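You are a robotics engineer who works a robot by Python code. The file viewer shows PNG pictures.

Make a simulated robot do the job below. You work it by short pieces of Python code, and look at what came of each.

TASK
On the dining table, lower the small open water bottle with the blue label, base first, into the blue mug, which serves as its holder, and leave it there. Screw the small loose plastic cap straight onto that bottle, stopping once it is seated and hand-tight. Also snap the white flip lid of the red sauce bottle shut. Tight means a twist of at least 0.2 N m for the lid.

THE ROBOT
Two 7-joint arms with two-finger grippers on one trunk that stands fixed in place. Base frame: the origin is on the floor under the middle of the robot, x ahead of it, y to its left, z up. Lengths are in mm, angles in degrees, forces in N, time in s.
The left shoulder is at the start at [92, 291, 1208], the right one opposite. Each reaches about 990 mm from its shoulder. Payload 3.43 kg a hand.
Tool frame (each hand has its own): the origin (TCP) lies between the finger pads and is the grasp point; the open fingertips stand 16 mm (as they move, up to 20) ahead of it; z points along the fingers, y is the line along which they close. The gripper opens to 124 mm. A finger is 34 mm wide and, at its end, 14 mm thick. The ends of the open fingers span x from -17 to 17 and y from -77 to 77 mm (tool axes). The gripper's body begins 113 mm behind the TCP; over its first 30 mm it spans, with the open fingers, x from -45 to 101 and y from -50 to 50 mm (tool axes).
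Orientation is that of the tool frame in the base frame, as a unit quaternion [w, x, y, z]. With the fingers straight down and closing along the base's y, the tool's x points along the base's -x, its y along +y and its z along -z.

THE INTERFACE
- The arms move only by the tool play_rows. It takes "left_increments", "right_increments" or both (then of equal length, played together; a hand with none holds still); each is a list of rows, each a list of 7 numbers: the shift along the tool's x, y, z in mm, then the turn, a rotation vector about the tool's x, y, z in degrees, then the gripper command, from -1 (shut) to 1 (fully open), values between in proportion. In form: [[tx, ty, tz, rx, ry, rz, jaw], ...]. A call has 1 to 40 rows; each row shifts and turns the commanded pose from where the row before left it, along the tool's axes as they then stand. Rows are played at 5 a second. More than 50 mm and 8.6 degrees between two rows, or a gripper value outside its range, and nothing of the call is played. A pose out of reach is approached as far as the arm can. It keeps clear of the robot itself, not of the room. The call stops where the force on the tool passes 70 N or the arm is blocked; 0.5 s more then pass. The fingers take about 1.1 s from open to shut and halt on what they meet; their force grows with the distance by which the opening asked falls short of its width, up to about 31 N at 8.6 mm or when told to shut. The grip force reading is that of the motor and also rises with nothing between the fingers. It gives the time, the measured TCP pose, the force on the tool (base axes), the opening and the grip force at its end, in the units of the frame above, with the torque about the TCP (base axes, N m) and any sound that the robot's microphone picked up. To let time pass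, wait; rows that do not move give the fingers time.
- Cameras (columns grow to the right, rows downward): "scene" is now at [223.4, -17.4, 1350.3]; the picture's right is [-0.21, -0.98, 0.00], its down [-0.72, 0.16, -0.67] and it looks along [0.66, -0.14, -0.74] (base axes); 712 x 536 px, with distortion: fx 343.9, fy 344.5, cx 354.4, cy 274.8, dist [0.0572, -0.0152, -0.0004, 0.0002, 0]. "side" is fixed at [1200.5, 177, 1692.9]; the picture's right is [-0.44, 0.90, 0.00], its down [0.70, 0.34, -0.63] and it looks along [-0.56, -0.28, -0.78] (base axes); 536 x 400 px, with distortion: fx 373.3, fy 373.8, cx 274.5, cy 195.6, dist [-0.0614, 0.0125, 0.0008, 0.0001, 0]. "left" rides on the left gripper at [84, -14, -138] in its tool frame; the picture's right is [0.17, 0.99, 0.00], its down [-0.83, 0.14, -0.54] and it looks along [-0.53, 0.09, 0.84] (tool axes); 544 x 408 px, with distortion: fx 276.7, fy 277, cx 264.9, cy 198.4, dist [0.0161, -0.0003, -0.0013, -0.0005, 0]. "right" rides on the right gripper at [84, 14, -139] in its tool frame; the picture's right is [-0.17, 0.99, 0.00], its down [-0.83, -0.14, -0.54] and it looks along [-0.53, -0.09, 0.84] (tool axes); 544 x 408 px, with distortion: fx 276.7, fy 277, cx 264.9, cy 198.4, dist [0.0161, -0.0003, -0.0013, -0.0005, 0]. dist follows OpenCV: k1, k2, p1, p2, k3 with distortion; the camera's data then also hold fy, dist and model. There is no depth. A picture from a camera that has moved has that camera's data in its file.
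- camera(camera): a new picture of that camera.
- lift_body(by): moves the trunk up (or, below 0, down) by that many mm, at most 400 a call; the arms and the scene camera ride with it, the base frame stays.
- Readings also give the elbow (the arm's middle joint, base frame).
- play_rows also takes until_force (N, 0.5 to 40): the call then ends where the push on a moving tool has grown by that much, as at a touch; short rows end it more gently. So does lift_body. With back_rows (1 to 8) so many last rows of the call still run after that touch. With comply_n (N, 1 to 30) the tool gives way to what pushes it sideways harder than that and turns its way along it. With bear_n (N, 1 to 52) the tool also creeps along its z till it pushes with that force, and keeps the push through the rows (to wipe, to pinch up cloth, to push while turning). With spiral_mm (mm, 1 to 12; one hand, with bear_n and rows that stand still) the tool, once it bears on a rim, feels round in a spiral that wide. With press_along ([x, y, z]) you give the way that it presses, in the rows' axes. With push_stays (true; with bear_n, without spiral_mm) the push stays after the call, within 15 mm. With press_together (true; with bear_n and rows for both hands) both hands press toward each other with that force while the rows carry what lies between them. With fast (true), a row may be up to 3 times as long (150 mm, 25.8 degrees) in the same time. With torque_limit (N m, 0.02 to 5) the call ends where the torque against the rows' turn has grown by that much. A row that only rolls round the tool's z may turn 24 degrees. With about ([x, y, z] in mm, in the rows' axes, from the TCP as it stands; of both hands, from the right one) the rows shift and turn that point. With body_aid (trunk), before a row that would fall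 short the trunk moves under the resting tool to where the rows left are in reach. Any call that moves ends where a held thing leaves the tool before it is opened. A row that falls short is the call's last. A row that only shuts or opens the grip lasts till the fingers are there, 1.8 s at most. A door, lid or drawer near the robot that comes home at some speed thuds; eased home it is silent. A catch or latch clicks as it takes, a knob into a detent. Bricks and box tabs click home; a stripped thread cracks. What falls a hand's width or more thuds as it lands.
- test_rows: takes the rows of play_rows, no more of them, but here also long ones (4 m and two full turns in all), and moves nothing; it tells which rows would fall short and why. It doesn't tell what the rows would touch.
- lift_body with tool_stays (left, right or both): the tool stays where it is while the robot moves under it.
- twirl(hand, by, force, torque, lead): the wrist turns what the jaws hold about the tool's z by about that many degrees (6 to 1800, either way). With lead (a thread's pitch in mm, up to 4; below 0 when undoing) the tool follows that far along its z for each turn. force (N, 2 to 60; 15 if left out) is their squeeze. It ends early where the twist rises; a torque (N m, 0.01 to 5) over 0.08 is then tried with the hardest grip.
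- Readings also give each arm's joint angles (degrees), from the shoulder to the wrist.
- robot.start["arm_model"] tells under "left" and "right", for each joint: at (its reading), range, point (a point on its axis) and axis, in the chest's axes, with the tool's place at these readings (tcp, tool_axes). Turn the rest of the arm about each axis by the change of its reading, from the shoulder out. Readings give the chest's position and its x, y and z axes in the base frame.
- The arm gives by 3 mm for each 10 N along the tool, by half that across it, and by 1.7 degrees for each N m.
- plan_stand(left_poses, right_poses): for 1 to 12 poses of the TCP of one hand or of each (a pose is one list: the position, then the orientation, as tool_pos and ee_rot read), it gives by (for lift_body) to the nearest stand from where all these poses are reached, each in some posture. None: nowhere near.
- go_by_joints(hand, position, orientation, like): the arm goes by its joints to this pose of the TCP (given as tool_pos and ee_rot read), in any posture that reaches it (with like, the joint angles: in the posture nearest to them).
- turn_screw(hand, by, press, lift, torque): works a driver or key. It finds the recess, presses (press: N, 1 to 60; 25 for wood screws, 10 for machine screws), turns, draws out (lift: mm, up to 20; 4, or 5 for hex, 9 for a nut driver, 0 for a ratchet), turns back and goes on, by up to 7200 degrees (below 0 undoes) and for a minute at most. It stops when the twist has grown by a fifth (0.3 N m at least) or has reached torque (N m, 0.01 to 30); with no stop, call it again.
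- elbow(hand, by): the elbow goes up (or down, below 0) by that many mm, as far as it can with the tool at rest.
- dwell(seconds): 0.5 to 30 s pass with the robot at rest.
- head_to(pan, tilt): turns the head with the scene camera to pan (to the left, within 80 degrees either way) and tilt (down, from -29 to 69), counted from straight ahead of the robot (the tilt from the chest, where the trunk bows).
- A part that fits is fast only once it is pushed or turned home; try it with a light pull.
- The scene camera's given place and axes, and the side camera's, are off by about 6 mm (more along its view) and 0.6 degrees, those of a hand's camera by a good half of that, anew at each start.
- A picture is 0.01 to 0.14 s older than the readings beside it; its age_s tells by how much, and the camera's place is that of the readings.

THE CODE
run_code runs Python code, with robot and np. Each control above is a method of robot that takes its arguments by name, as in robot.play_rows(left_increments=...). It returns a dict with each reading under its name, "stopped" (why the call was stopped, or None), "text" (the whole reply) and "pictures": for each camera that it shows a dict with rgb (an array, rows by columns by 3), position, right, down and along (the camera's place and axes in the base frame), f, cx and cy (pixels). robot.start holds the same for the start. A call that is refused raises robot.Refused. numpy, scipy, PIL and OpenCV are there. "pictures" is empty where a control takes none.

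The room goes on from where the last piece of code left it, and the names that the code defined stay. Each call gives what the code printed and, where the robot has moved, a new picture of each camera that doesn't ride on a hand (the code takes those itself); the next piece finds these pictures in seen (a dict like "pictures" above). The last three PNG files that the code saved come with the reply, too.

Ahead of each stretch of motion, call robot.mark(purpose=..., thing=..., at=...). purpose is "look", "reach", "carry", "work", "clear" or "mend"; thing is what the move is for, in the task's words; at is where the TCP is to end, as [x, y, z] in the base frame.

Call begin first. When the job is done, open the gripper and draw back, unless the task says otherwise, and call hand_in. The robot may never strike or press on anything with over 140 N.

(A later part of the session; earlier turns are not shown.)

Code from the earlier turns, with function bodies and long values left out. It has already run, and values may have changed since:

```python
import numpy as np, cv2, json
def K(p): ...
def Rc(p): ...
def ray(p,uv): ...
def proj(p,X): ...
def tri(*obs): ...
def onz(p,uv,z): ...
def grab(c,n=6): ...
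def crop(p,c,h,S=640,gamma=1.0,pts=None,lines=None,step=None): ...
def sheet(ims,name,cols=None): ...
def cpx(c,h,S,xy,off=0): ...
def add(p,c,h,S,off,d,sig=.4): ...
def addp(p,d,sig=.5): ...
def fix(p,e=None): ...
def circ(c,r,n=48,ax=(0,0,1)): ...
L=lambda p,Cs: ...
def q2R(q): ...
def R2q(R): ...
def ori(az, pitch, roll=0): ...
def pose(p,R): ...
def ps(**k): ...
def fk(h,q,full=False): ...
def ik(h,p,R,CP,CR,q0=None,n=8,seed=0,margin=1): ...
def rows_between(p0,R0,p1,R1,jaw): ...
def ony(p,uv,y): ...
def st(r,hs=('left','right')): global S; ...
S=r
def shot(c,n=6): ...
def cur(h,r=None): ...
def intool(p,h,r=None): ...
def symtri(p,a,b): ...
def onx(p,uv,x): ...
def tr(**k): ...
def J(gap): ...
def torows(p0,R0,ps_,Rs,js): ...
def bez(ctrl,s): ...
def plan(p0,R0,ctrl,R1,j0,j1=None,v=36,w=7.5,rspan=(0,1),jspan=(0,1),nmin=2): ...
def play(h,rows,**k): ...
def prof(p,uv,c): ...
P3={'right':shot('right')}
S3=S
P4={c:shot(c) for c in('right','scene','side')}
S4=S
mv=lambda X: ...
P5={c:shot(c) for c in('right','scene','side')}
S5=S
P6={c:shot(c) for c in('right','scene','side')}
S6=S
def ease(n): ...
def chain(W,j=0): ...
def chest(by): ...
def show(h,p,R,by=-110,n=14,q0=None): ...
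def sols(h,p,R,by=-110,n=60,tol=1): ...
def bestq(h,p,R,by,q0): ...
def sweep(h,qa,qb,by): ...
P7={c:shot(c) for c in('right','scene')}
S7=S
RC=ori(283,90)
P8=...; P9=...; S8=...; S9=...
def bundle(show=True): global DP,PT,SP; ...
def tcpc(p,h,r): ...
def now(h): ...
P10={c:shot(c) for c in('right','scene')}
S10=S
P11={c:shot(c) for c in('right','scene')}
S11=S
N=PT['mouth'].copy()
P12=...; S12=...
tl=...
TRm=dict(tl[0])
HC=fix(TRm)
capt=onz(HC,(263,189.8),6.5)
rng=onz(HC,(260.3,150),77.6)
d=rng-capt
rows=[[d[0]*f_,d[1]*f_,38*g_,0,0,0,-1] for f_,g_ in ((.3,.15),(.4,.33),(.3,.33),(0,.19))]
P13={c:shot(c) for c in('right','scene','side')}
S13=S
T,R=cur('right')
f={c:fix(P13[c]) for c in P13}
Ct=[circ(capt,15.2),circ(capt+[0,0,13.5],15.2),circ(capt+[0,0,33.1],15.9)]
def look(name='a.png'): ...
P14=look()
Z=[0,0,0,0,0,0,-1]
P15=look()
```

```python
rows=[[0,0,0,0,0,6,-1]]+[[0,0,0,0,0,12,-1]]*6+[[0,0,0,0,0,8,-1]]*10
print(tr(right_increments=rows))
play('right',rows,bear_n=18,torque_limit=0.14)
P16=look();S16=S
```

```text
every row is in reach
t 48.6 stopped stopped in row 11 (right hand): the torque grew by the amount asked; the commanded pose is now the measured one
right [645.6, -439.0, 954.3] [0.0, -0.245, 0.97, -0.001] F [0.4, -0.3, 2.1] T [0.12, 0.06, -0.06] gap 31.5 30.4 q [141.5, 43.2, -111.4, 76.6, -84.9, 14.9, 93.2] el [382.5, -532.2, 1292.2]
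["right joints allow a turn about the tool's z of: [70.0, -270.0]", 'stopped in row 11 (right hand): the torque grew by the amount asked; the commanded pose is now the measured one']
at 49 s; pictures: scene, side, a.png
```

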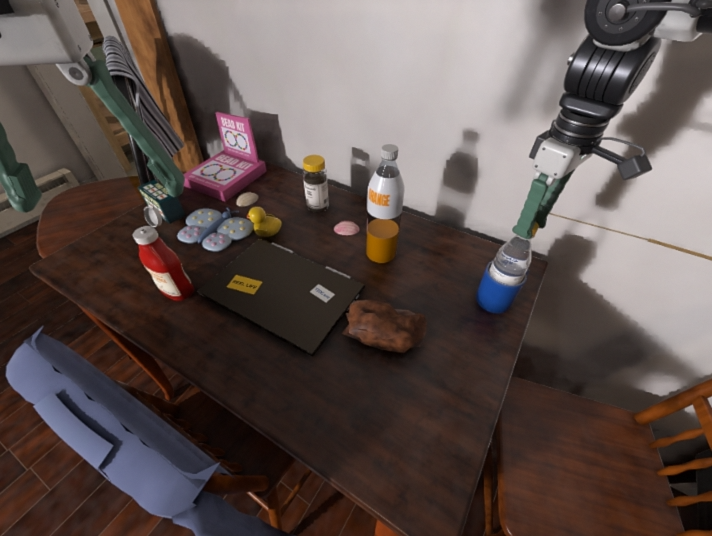

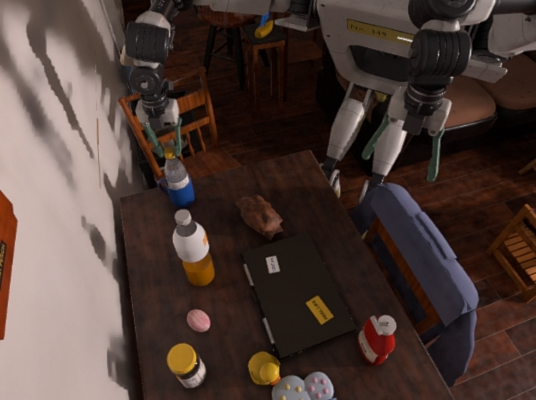

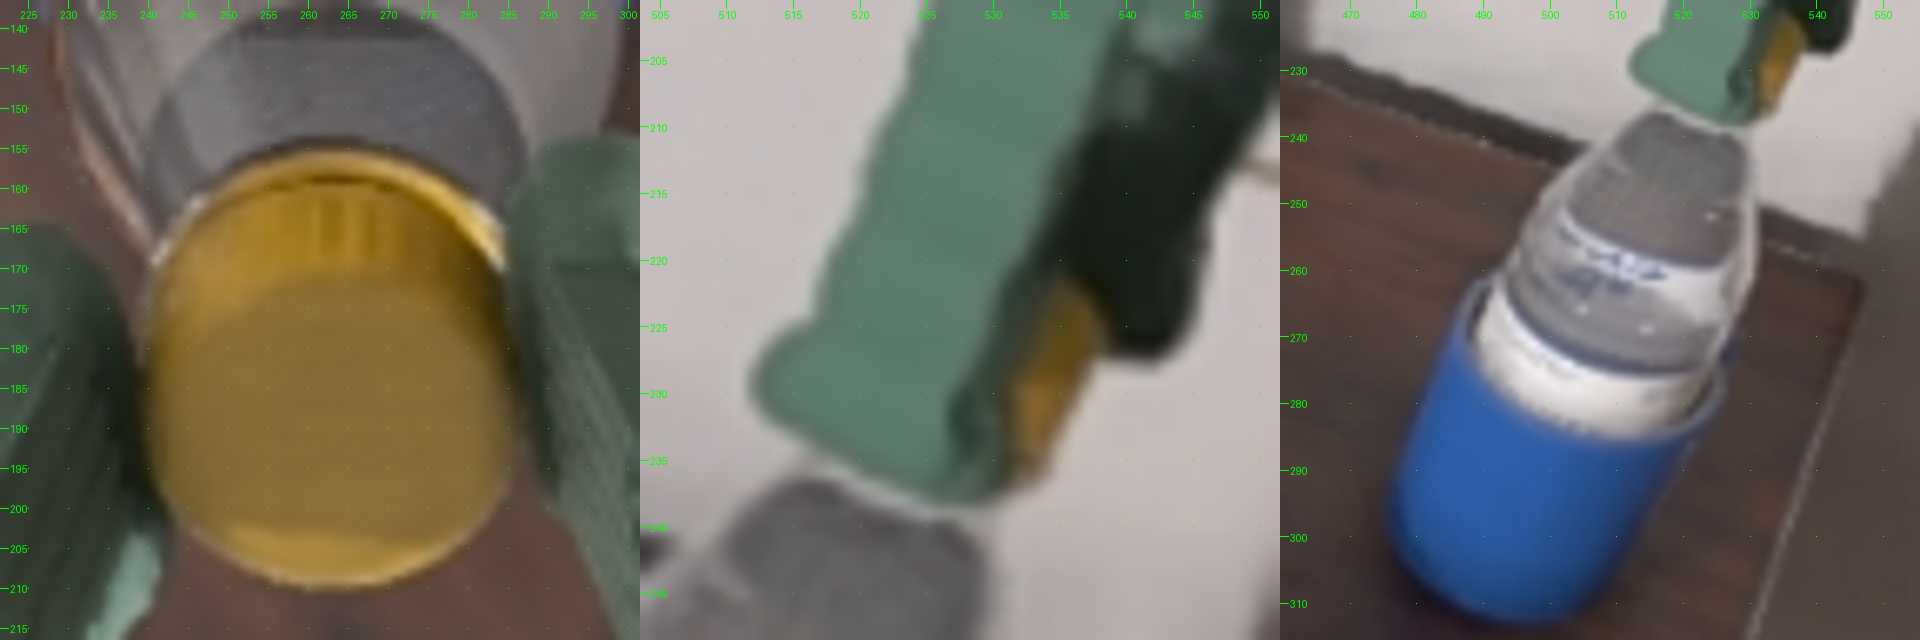

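```python
play('right',[Z]*5+[[0,0,0,0,0,2.5,-1]]*6+[Z]*3,bear_n=32,torque_limit=0.42,push_stays=True)
P17=look();S17=S
sheet([crop(Pn['scene'],(508,270),24,gamma=.9,step=5) for Pn in (P15,P16,P17)],'b.png')
```

```text
t 53.4 stopped None
right [645.3, -437.1, 950.1] [0.007, -0.118, 0.993, -0.002] F [-1.6, -1.3, 32.8] T [-0.03, -0.02, 0.06] gap 31.0 30.6 q [139.5, 43.6, -108.8, 76.4, -85.5, 12.8, 107.7] el [380.3, -531.3, 1281.7]
["right joints allow a turn about the tool's z of: [60.0, -290.0]"]
at 53 s; pictures: scene, side, a.png, b.png
```

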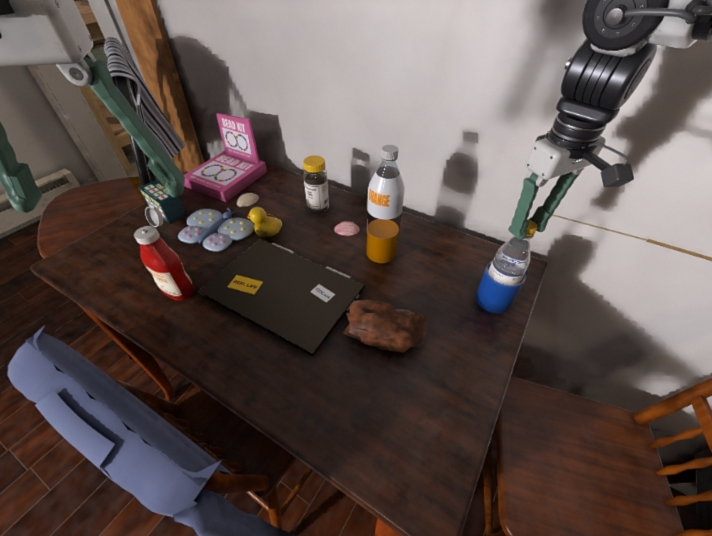

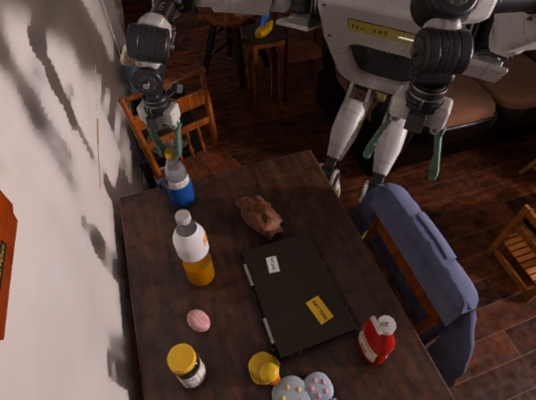

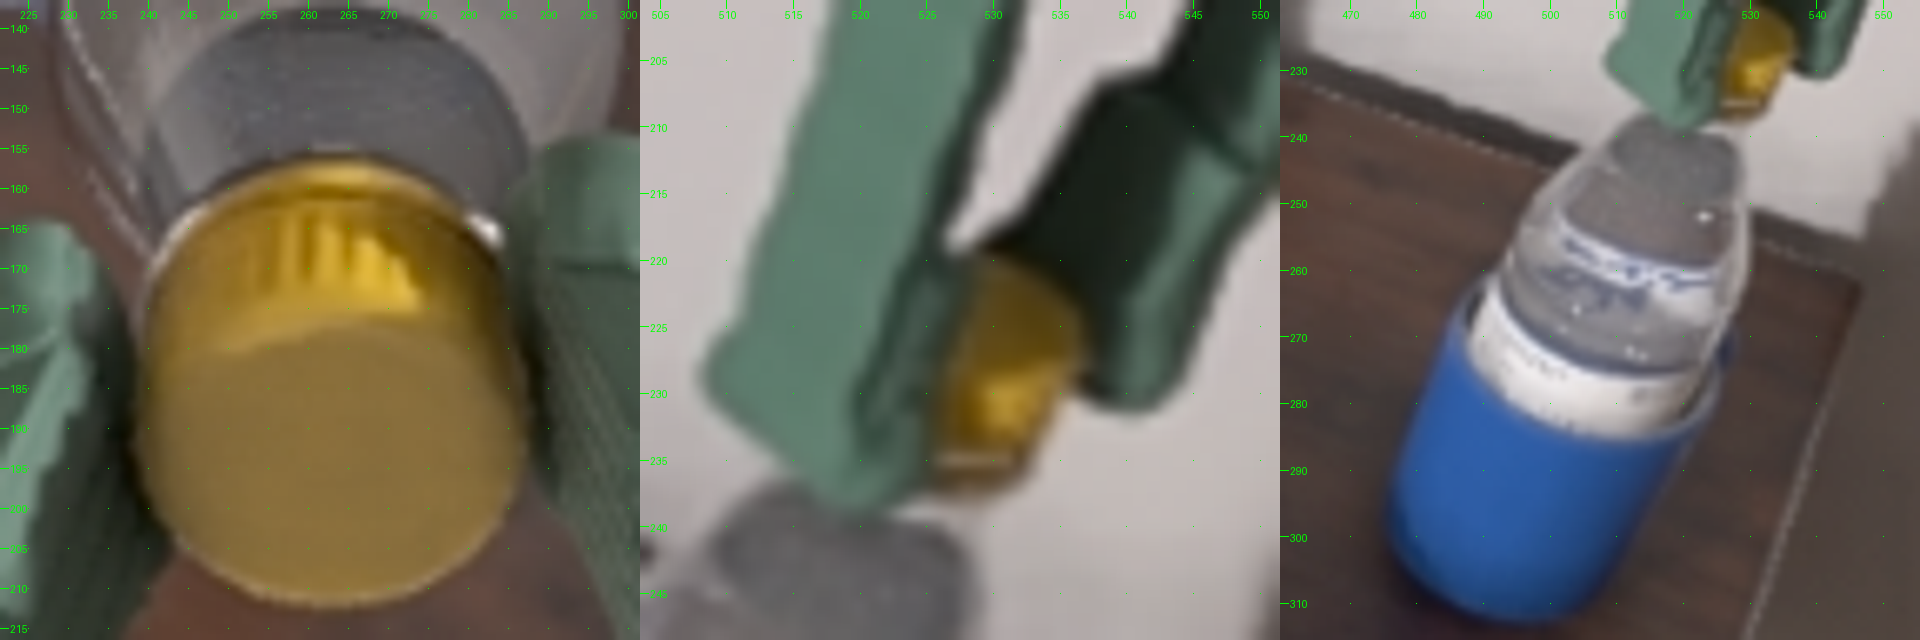

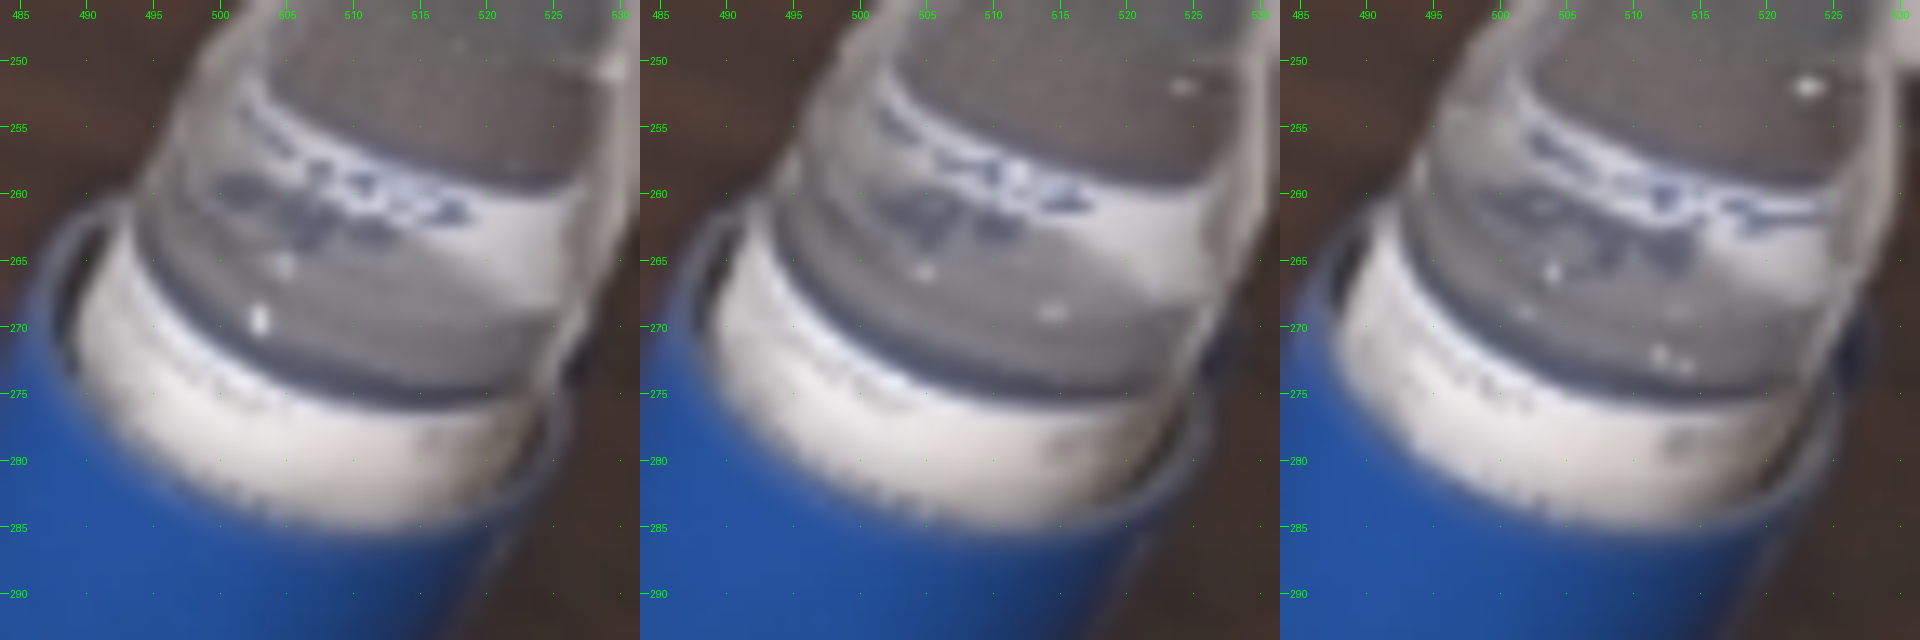

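```python
play('right',[[0,0,0,0,0,3,-1]]*6,bear_n=36,torque_limit=0.27,push_stays=True)
P18=look();S18=S
sheet([crop(Pn['scene'],(508,270),24,gamma=.9,step=5) for Pn in (P16,P17,P18)],'b.png')
sheet([crop(Pn['side'],(174,180),28,gamma=.7,step=5) for Pn in (P14,P17,P18)],'c.png')
```

```text
t 55.8 stopped None
right [645.9, -437.4, 932.7] [0.007, 0.042, 0.999, -0.003] F [0.4, -1.4, 28.0] T [-0.04, -0.04, -0.01] gap 27.1 30.6 q [136.5, 43.9, -106.7, 76.2, -85.1, 10.6, 126.0] el [382.2, -538.1, 1269.4]
["right joints allow a turn about the tool's z of: [40.0, -310.0]"]
at 56 s; pictures: scene, side, a.png, b.png, c.png
```

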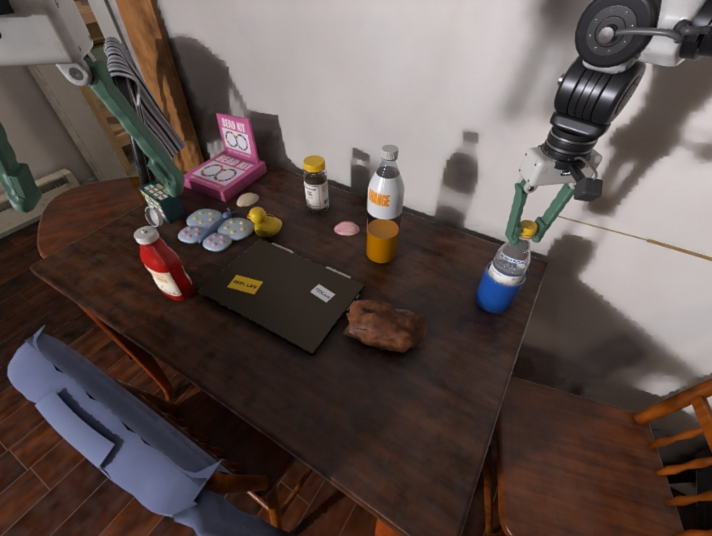

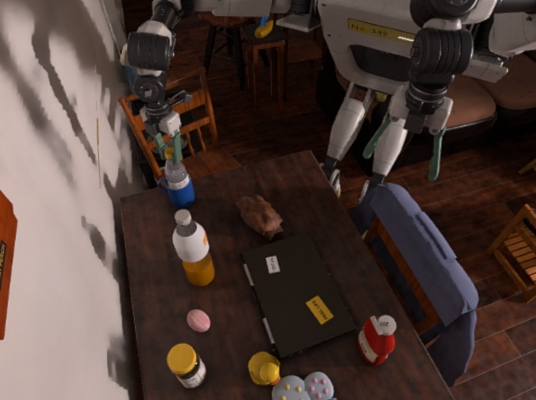

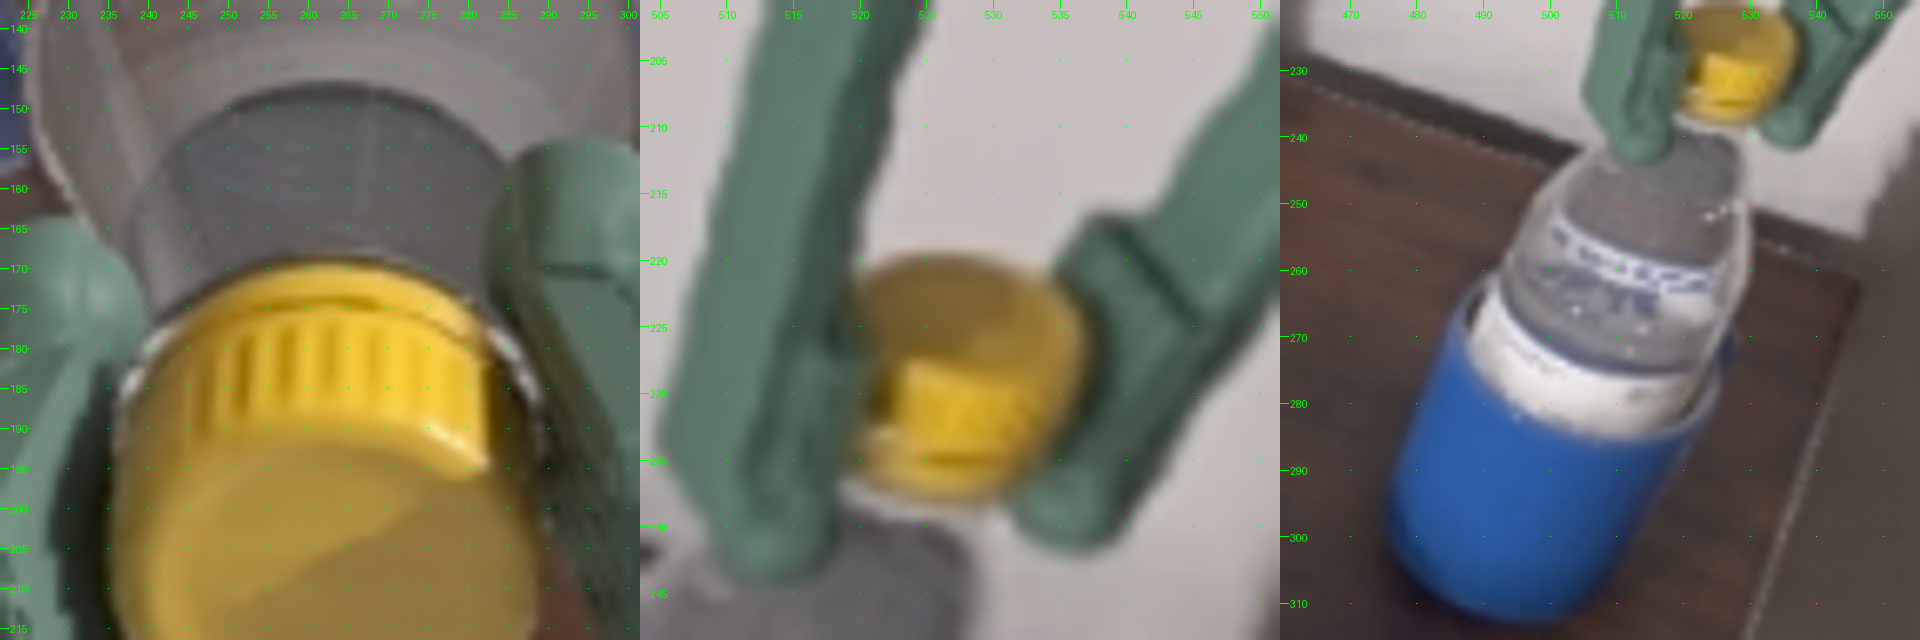

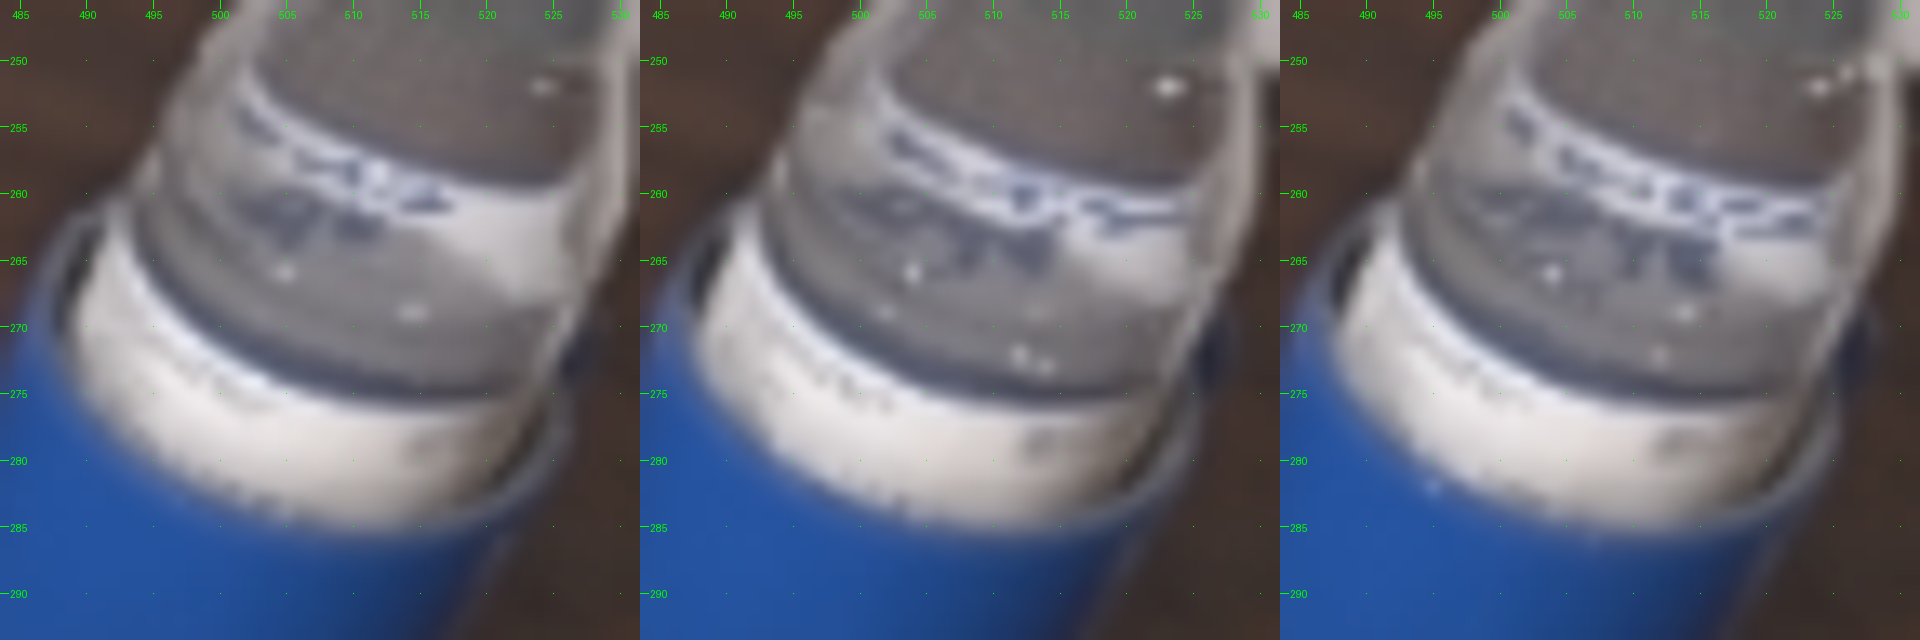

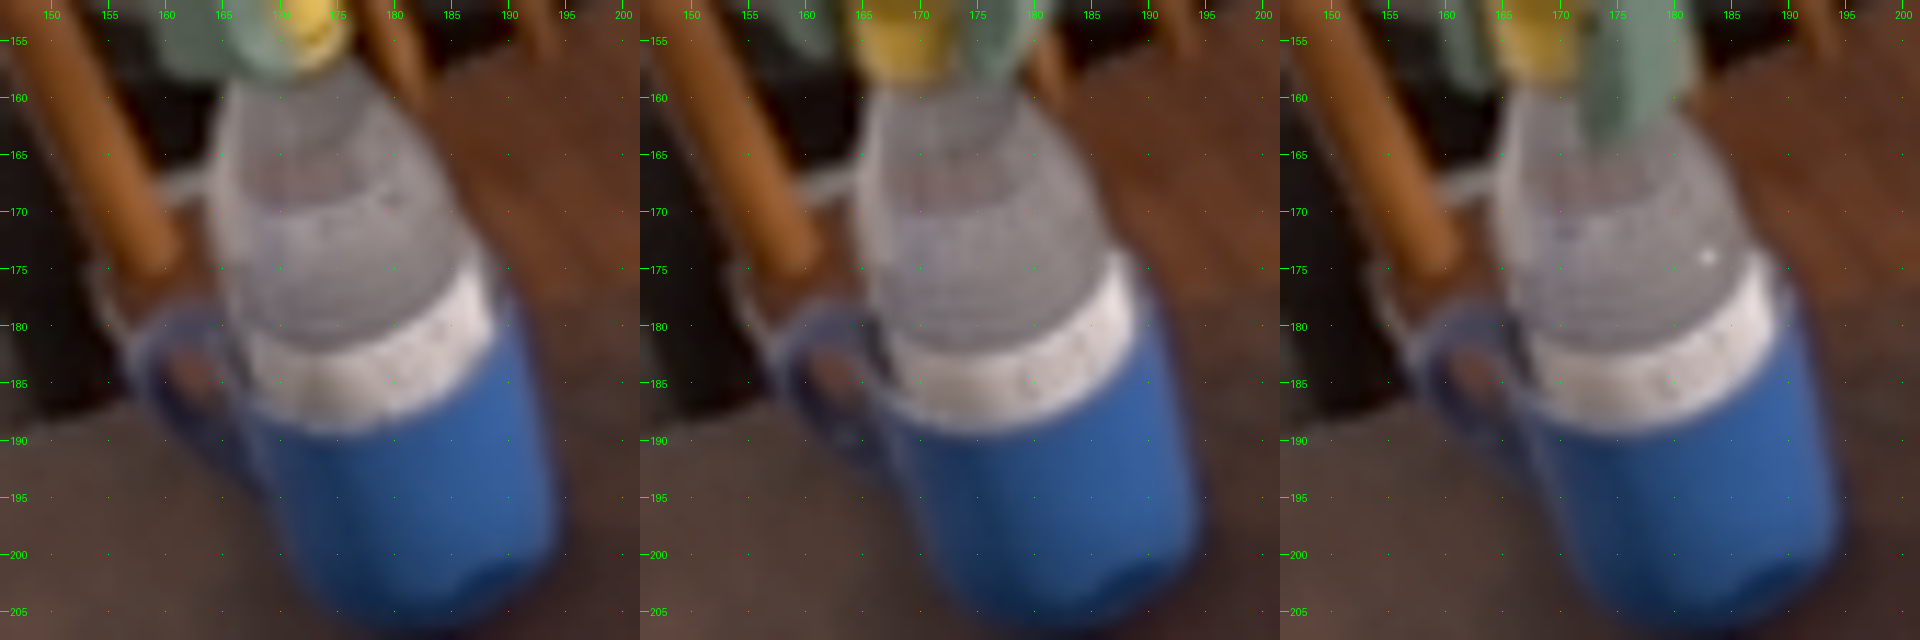

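```python
robot.mark(purpose='mend',thing='small loose plastic cap',at=[645.5,-437.5,954])
play('right',[[0,0,-3,0,0,0,-1],[0,0,0,0,0,0,J(44)],[0,0,-4,0,0,-5,J(44)],[0,0,-6,0,0,-8,J(44)],[0,0,-6,0,0,-8,J(44)],[0,0,-3,0,0,-4,J(44)]])
P19=look();S19=S
print(tcpc(P19['right'],'right',S))
Ct=[circ(capt,15.2),circ(capt+[0,0,13.5],15.2)]
sheet([crop(P19['right'],(262,180),40,gamma=.8,lines=L(HC,Ct),step=5),crop(P16['right'],(262,180),40,gamma=.8,lines=L(HC,Ct),step=5)],'b.png')
```

```text
t 57.6 stopped None
right [645.9, -438.8, 940.3] [0.001, -0.179, 0.984, -0.002] F [-0.5, 0.4, -0.3] T [0.02, -0.01, 0.04] gap 44.1 0.0 q [146.2, 41.5, -123.6, 79.4, -75.8, 19.9, 104.7] el [380.9, -526.5, 1311.6]
["right joints allow a turn about the tool's z of: [70.0, -280.0]"]
[ 645.02045402 -438.51616412  937.56661868]
at 58 s; pictures: scene, side, a.png, b.png
```

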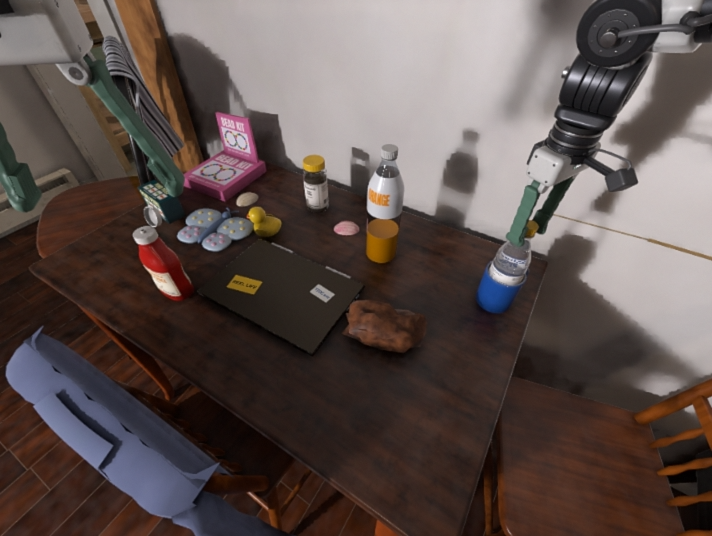

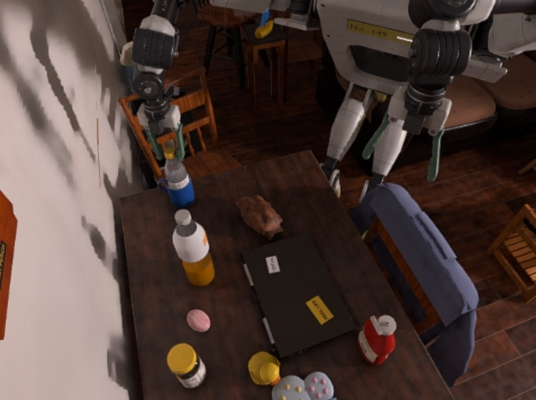

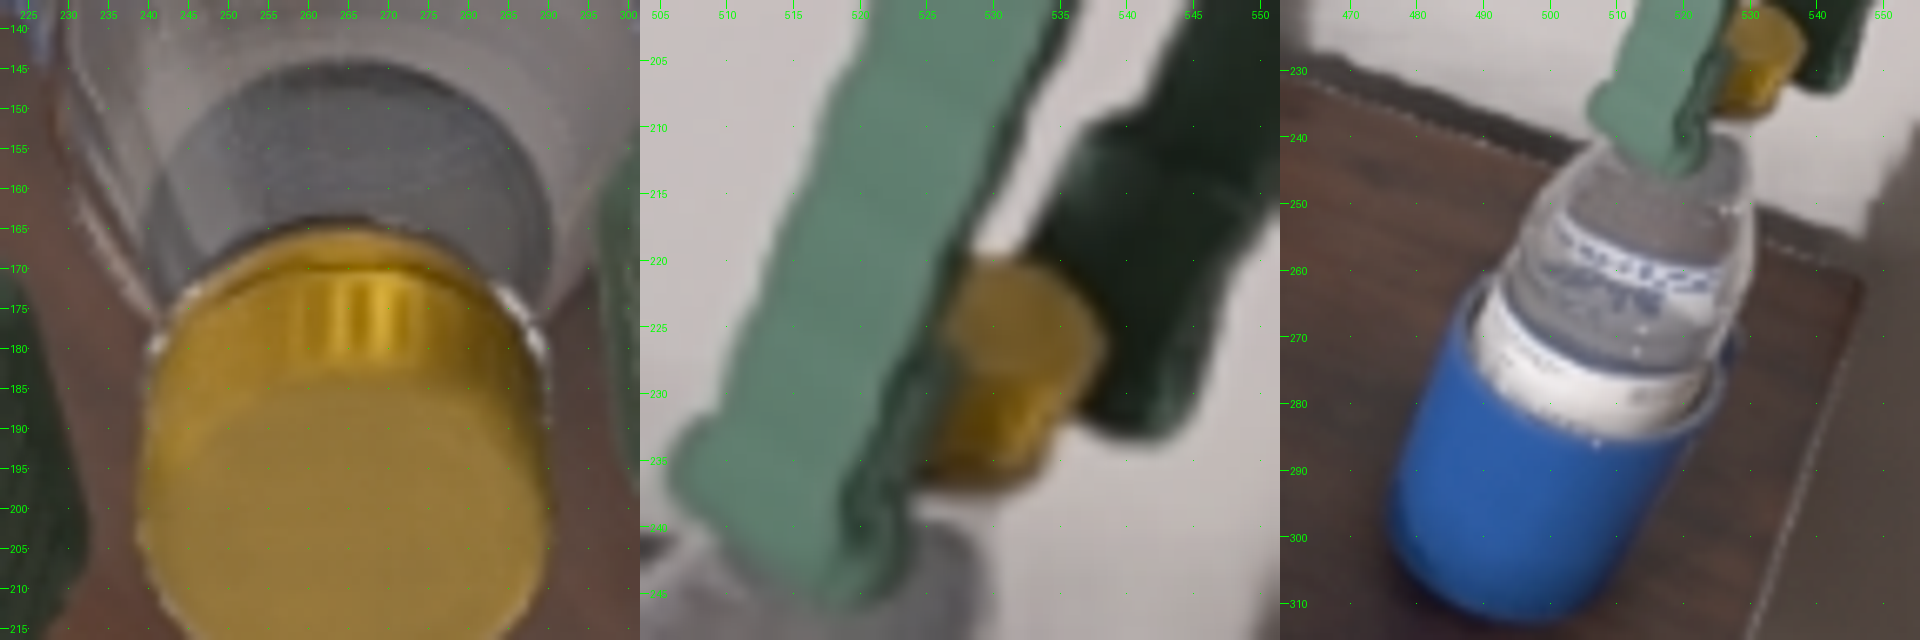

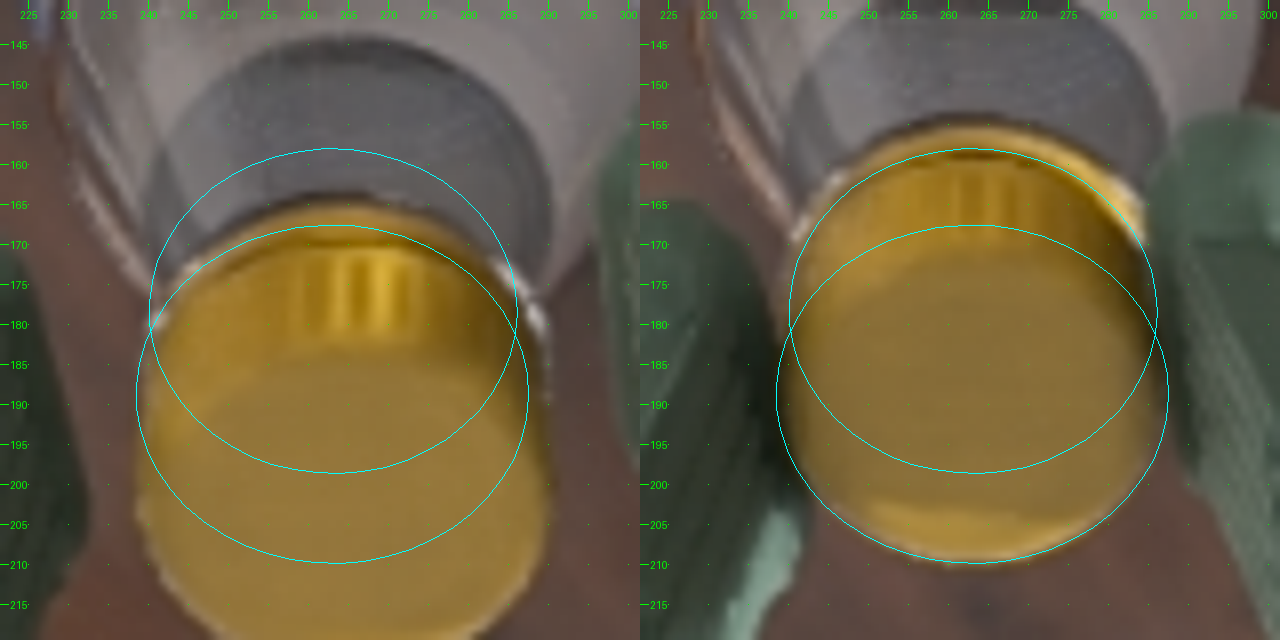

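```python
print(proj(HC,[capt+[15.2,0,13.5],capt+[15.2,0,-1.5]]))
play('right',[[0,.3,-5,0,0,0,J(44)],[0,.4,-7,0,0,0,J(44)],[0,.2,-3.5,0,0,0,J(44)],[0,0,0,0,0,0,J(40)],Z])
P20=look();S20=S
print(tcpc(P20['right'],'right',S))
sheet([crop(P20['right'],(262,180),40,gamma=.8,lines=L(HC,Ct),step=5),crop(P16['right'],(262,180),40,gamma=.8,lines=L(HC,Ct),step=5)],'b.png')
```

```text
[[259.10030392 158.41298974]
 [258.67340264 169.08281279]]
t 59.3 stopped None
right [645.9, -438.2, 954.5] [0.002, -0.178, 0.984, -0.002] F [0.3, -0.5, 0.4] T [0.04, 0.0, -0.04] gap 31.6 30.5 q [147.5, 41.4, -123.0, 79.3, -77.4, 20.5, 104.4] el [378.2, -526.3, 1319.2]
["right joints allow a turn about the tool's z of: [70.0, -280.0]"]
[ 644.42431966 -437.43149884  953.83812158]
at 59 s; pictures: scene, side, a.png, b.png
```

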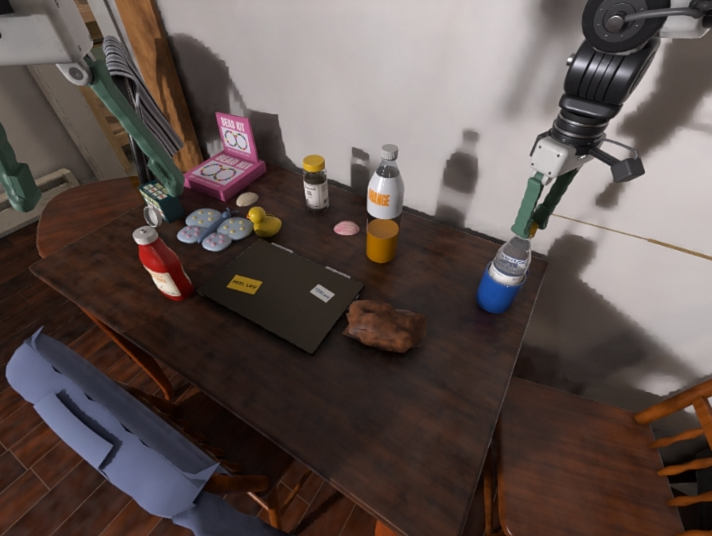

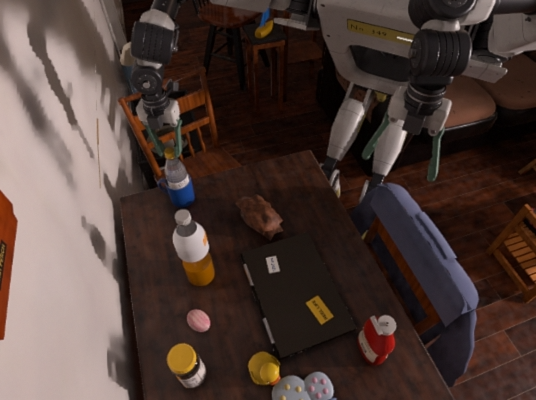

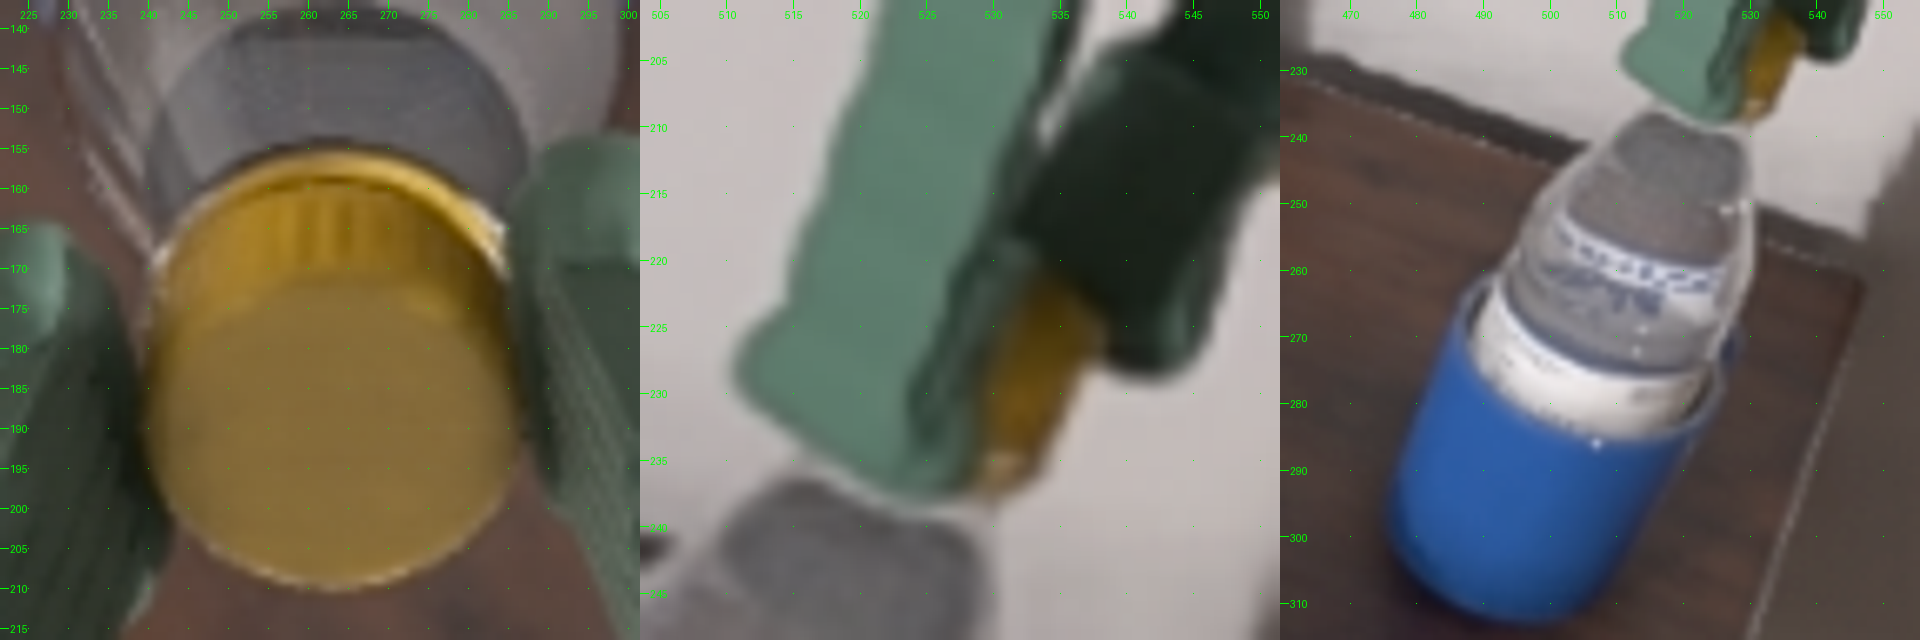

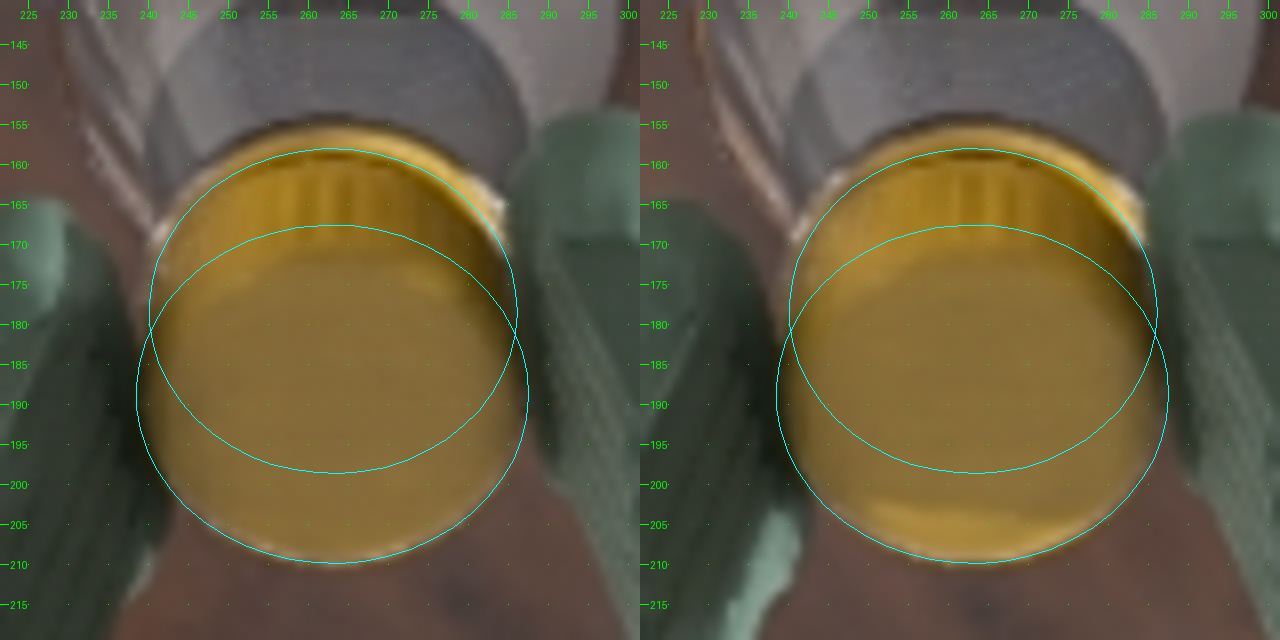

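```python
robot.mark(purpose='work',thing='small loose plastic cap',at=[645.5,-438,953])
play('right',[Z]*4+[[0,0,0,0,0,3,-1]]*8,bear_n=25,torque_limit=0.25)
P21=look();S21=S
sheet([crop(Pn['scene'],(508,270),24,gamma=.9,step=5) for Pn in (P20,P21)],'b.png')
sheet([crop(Pn['right'],(262,130),80,gamma=.7) for Pn in (P20,P21)],'c.png')
```

```text
t 62.0 stopped stopped in row 9 (right hand): the torque grew by the amount asked; the commanded pose is now the measured one
right [645.5, -436.9, 951.4] [0.006, -0.09, 0.996, -0.003] F [-1.5, -0.8, 2.7] T [0.0, 0.05, 0.02] gap 30.7 31.1 q [145.9, 42.0, -120.4, 78.9, -78.5, 18.8, 114.1] el [380.3, -528.8, 1310.0]
["right joints allow a turn about the tool's z of: [60.0, -290.0]", 'stopped in row 9 (right hand): the torque grew by the amount asked; the commanded pose is now the measured one']
at 62 s; pictures: scene, side, a.png, b.png, c.png
```

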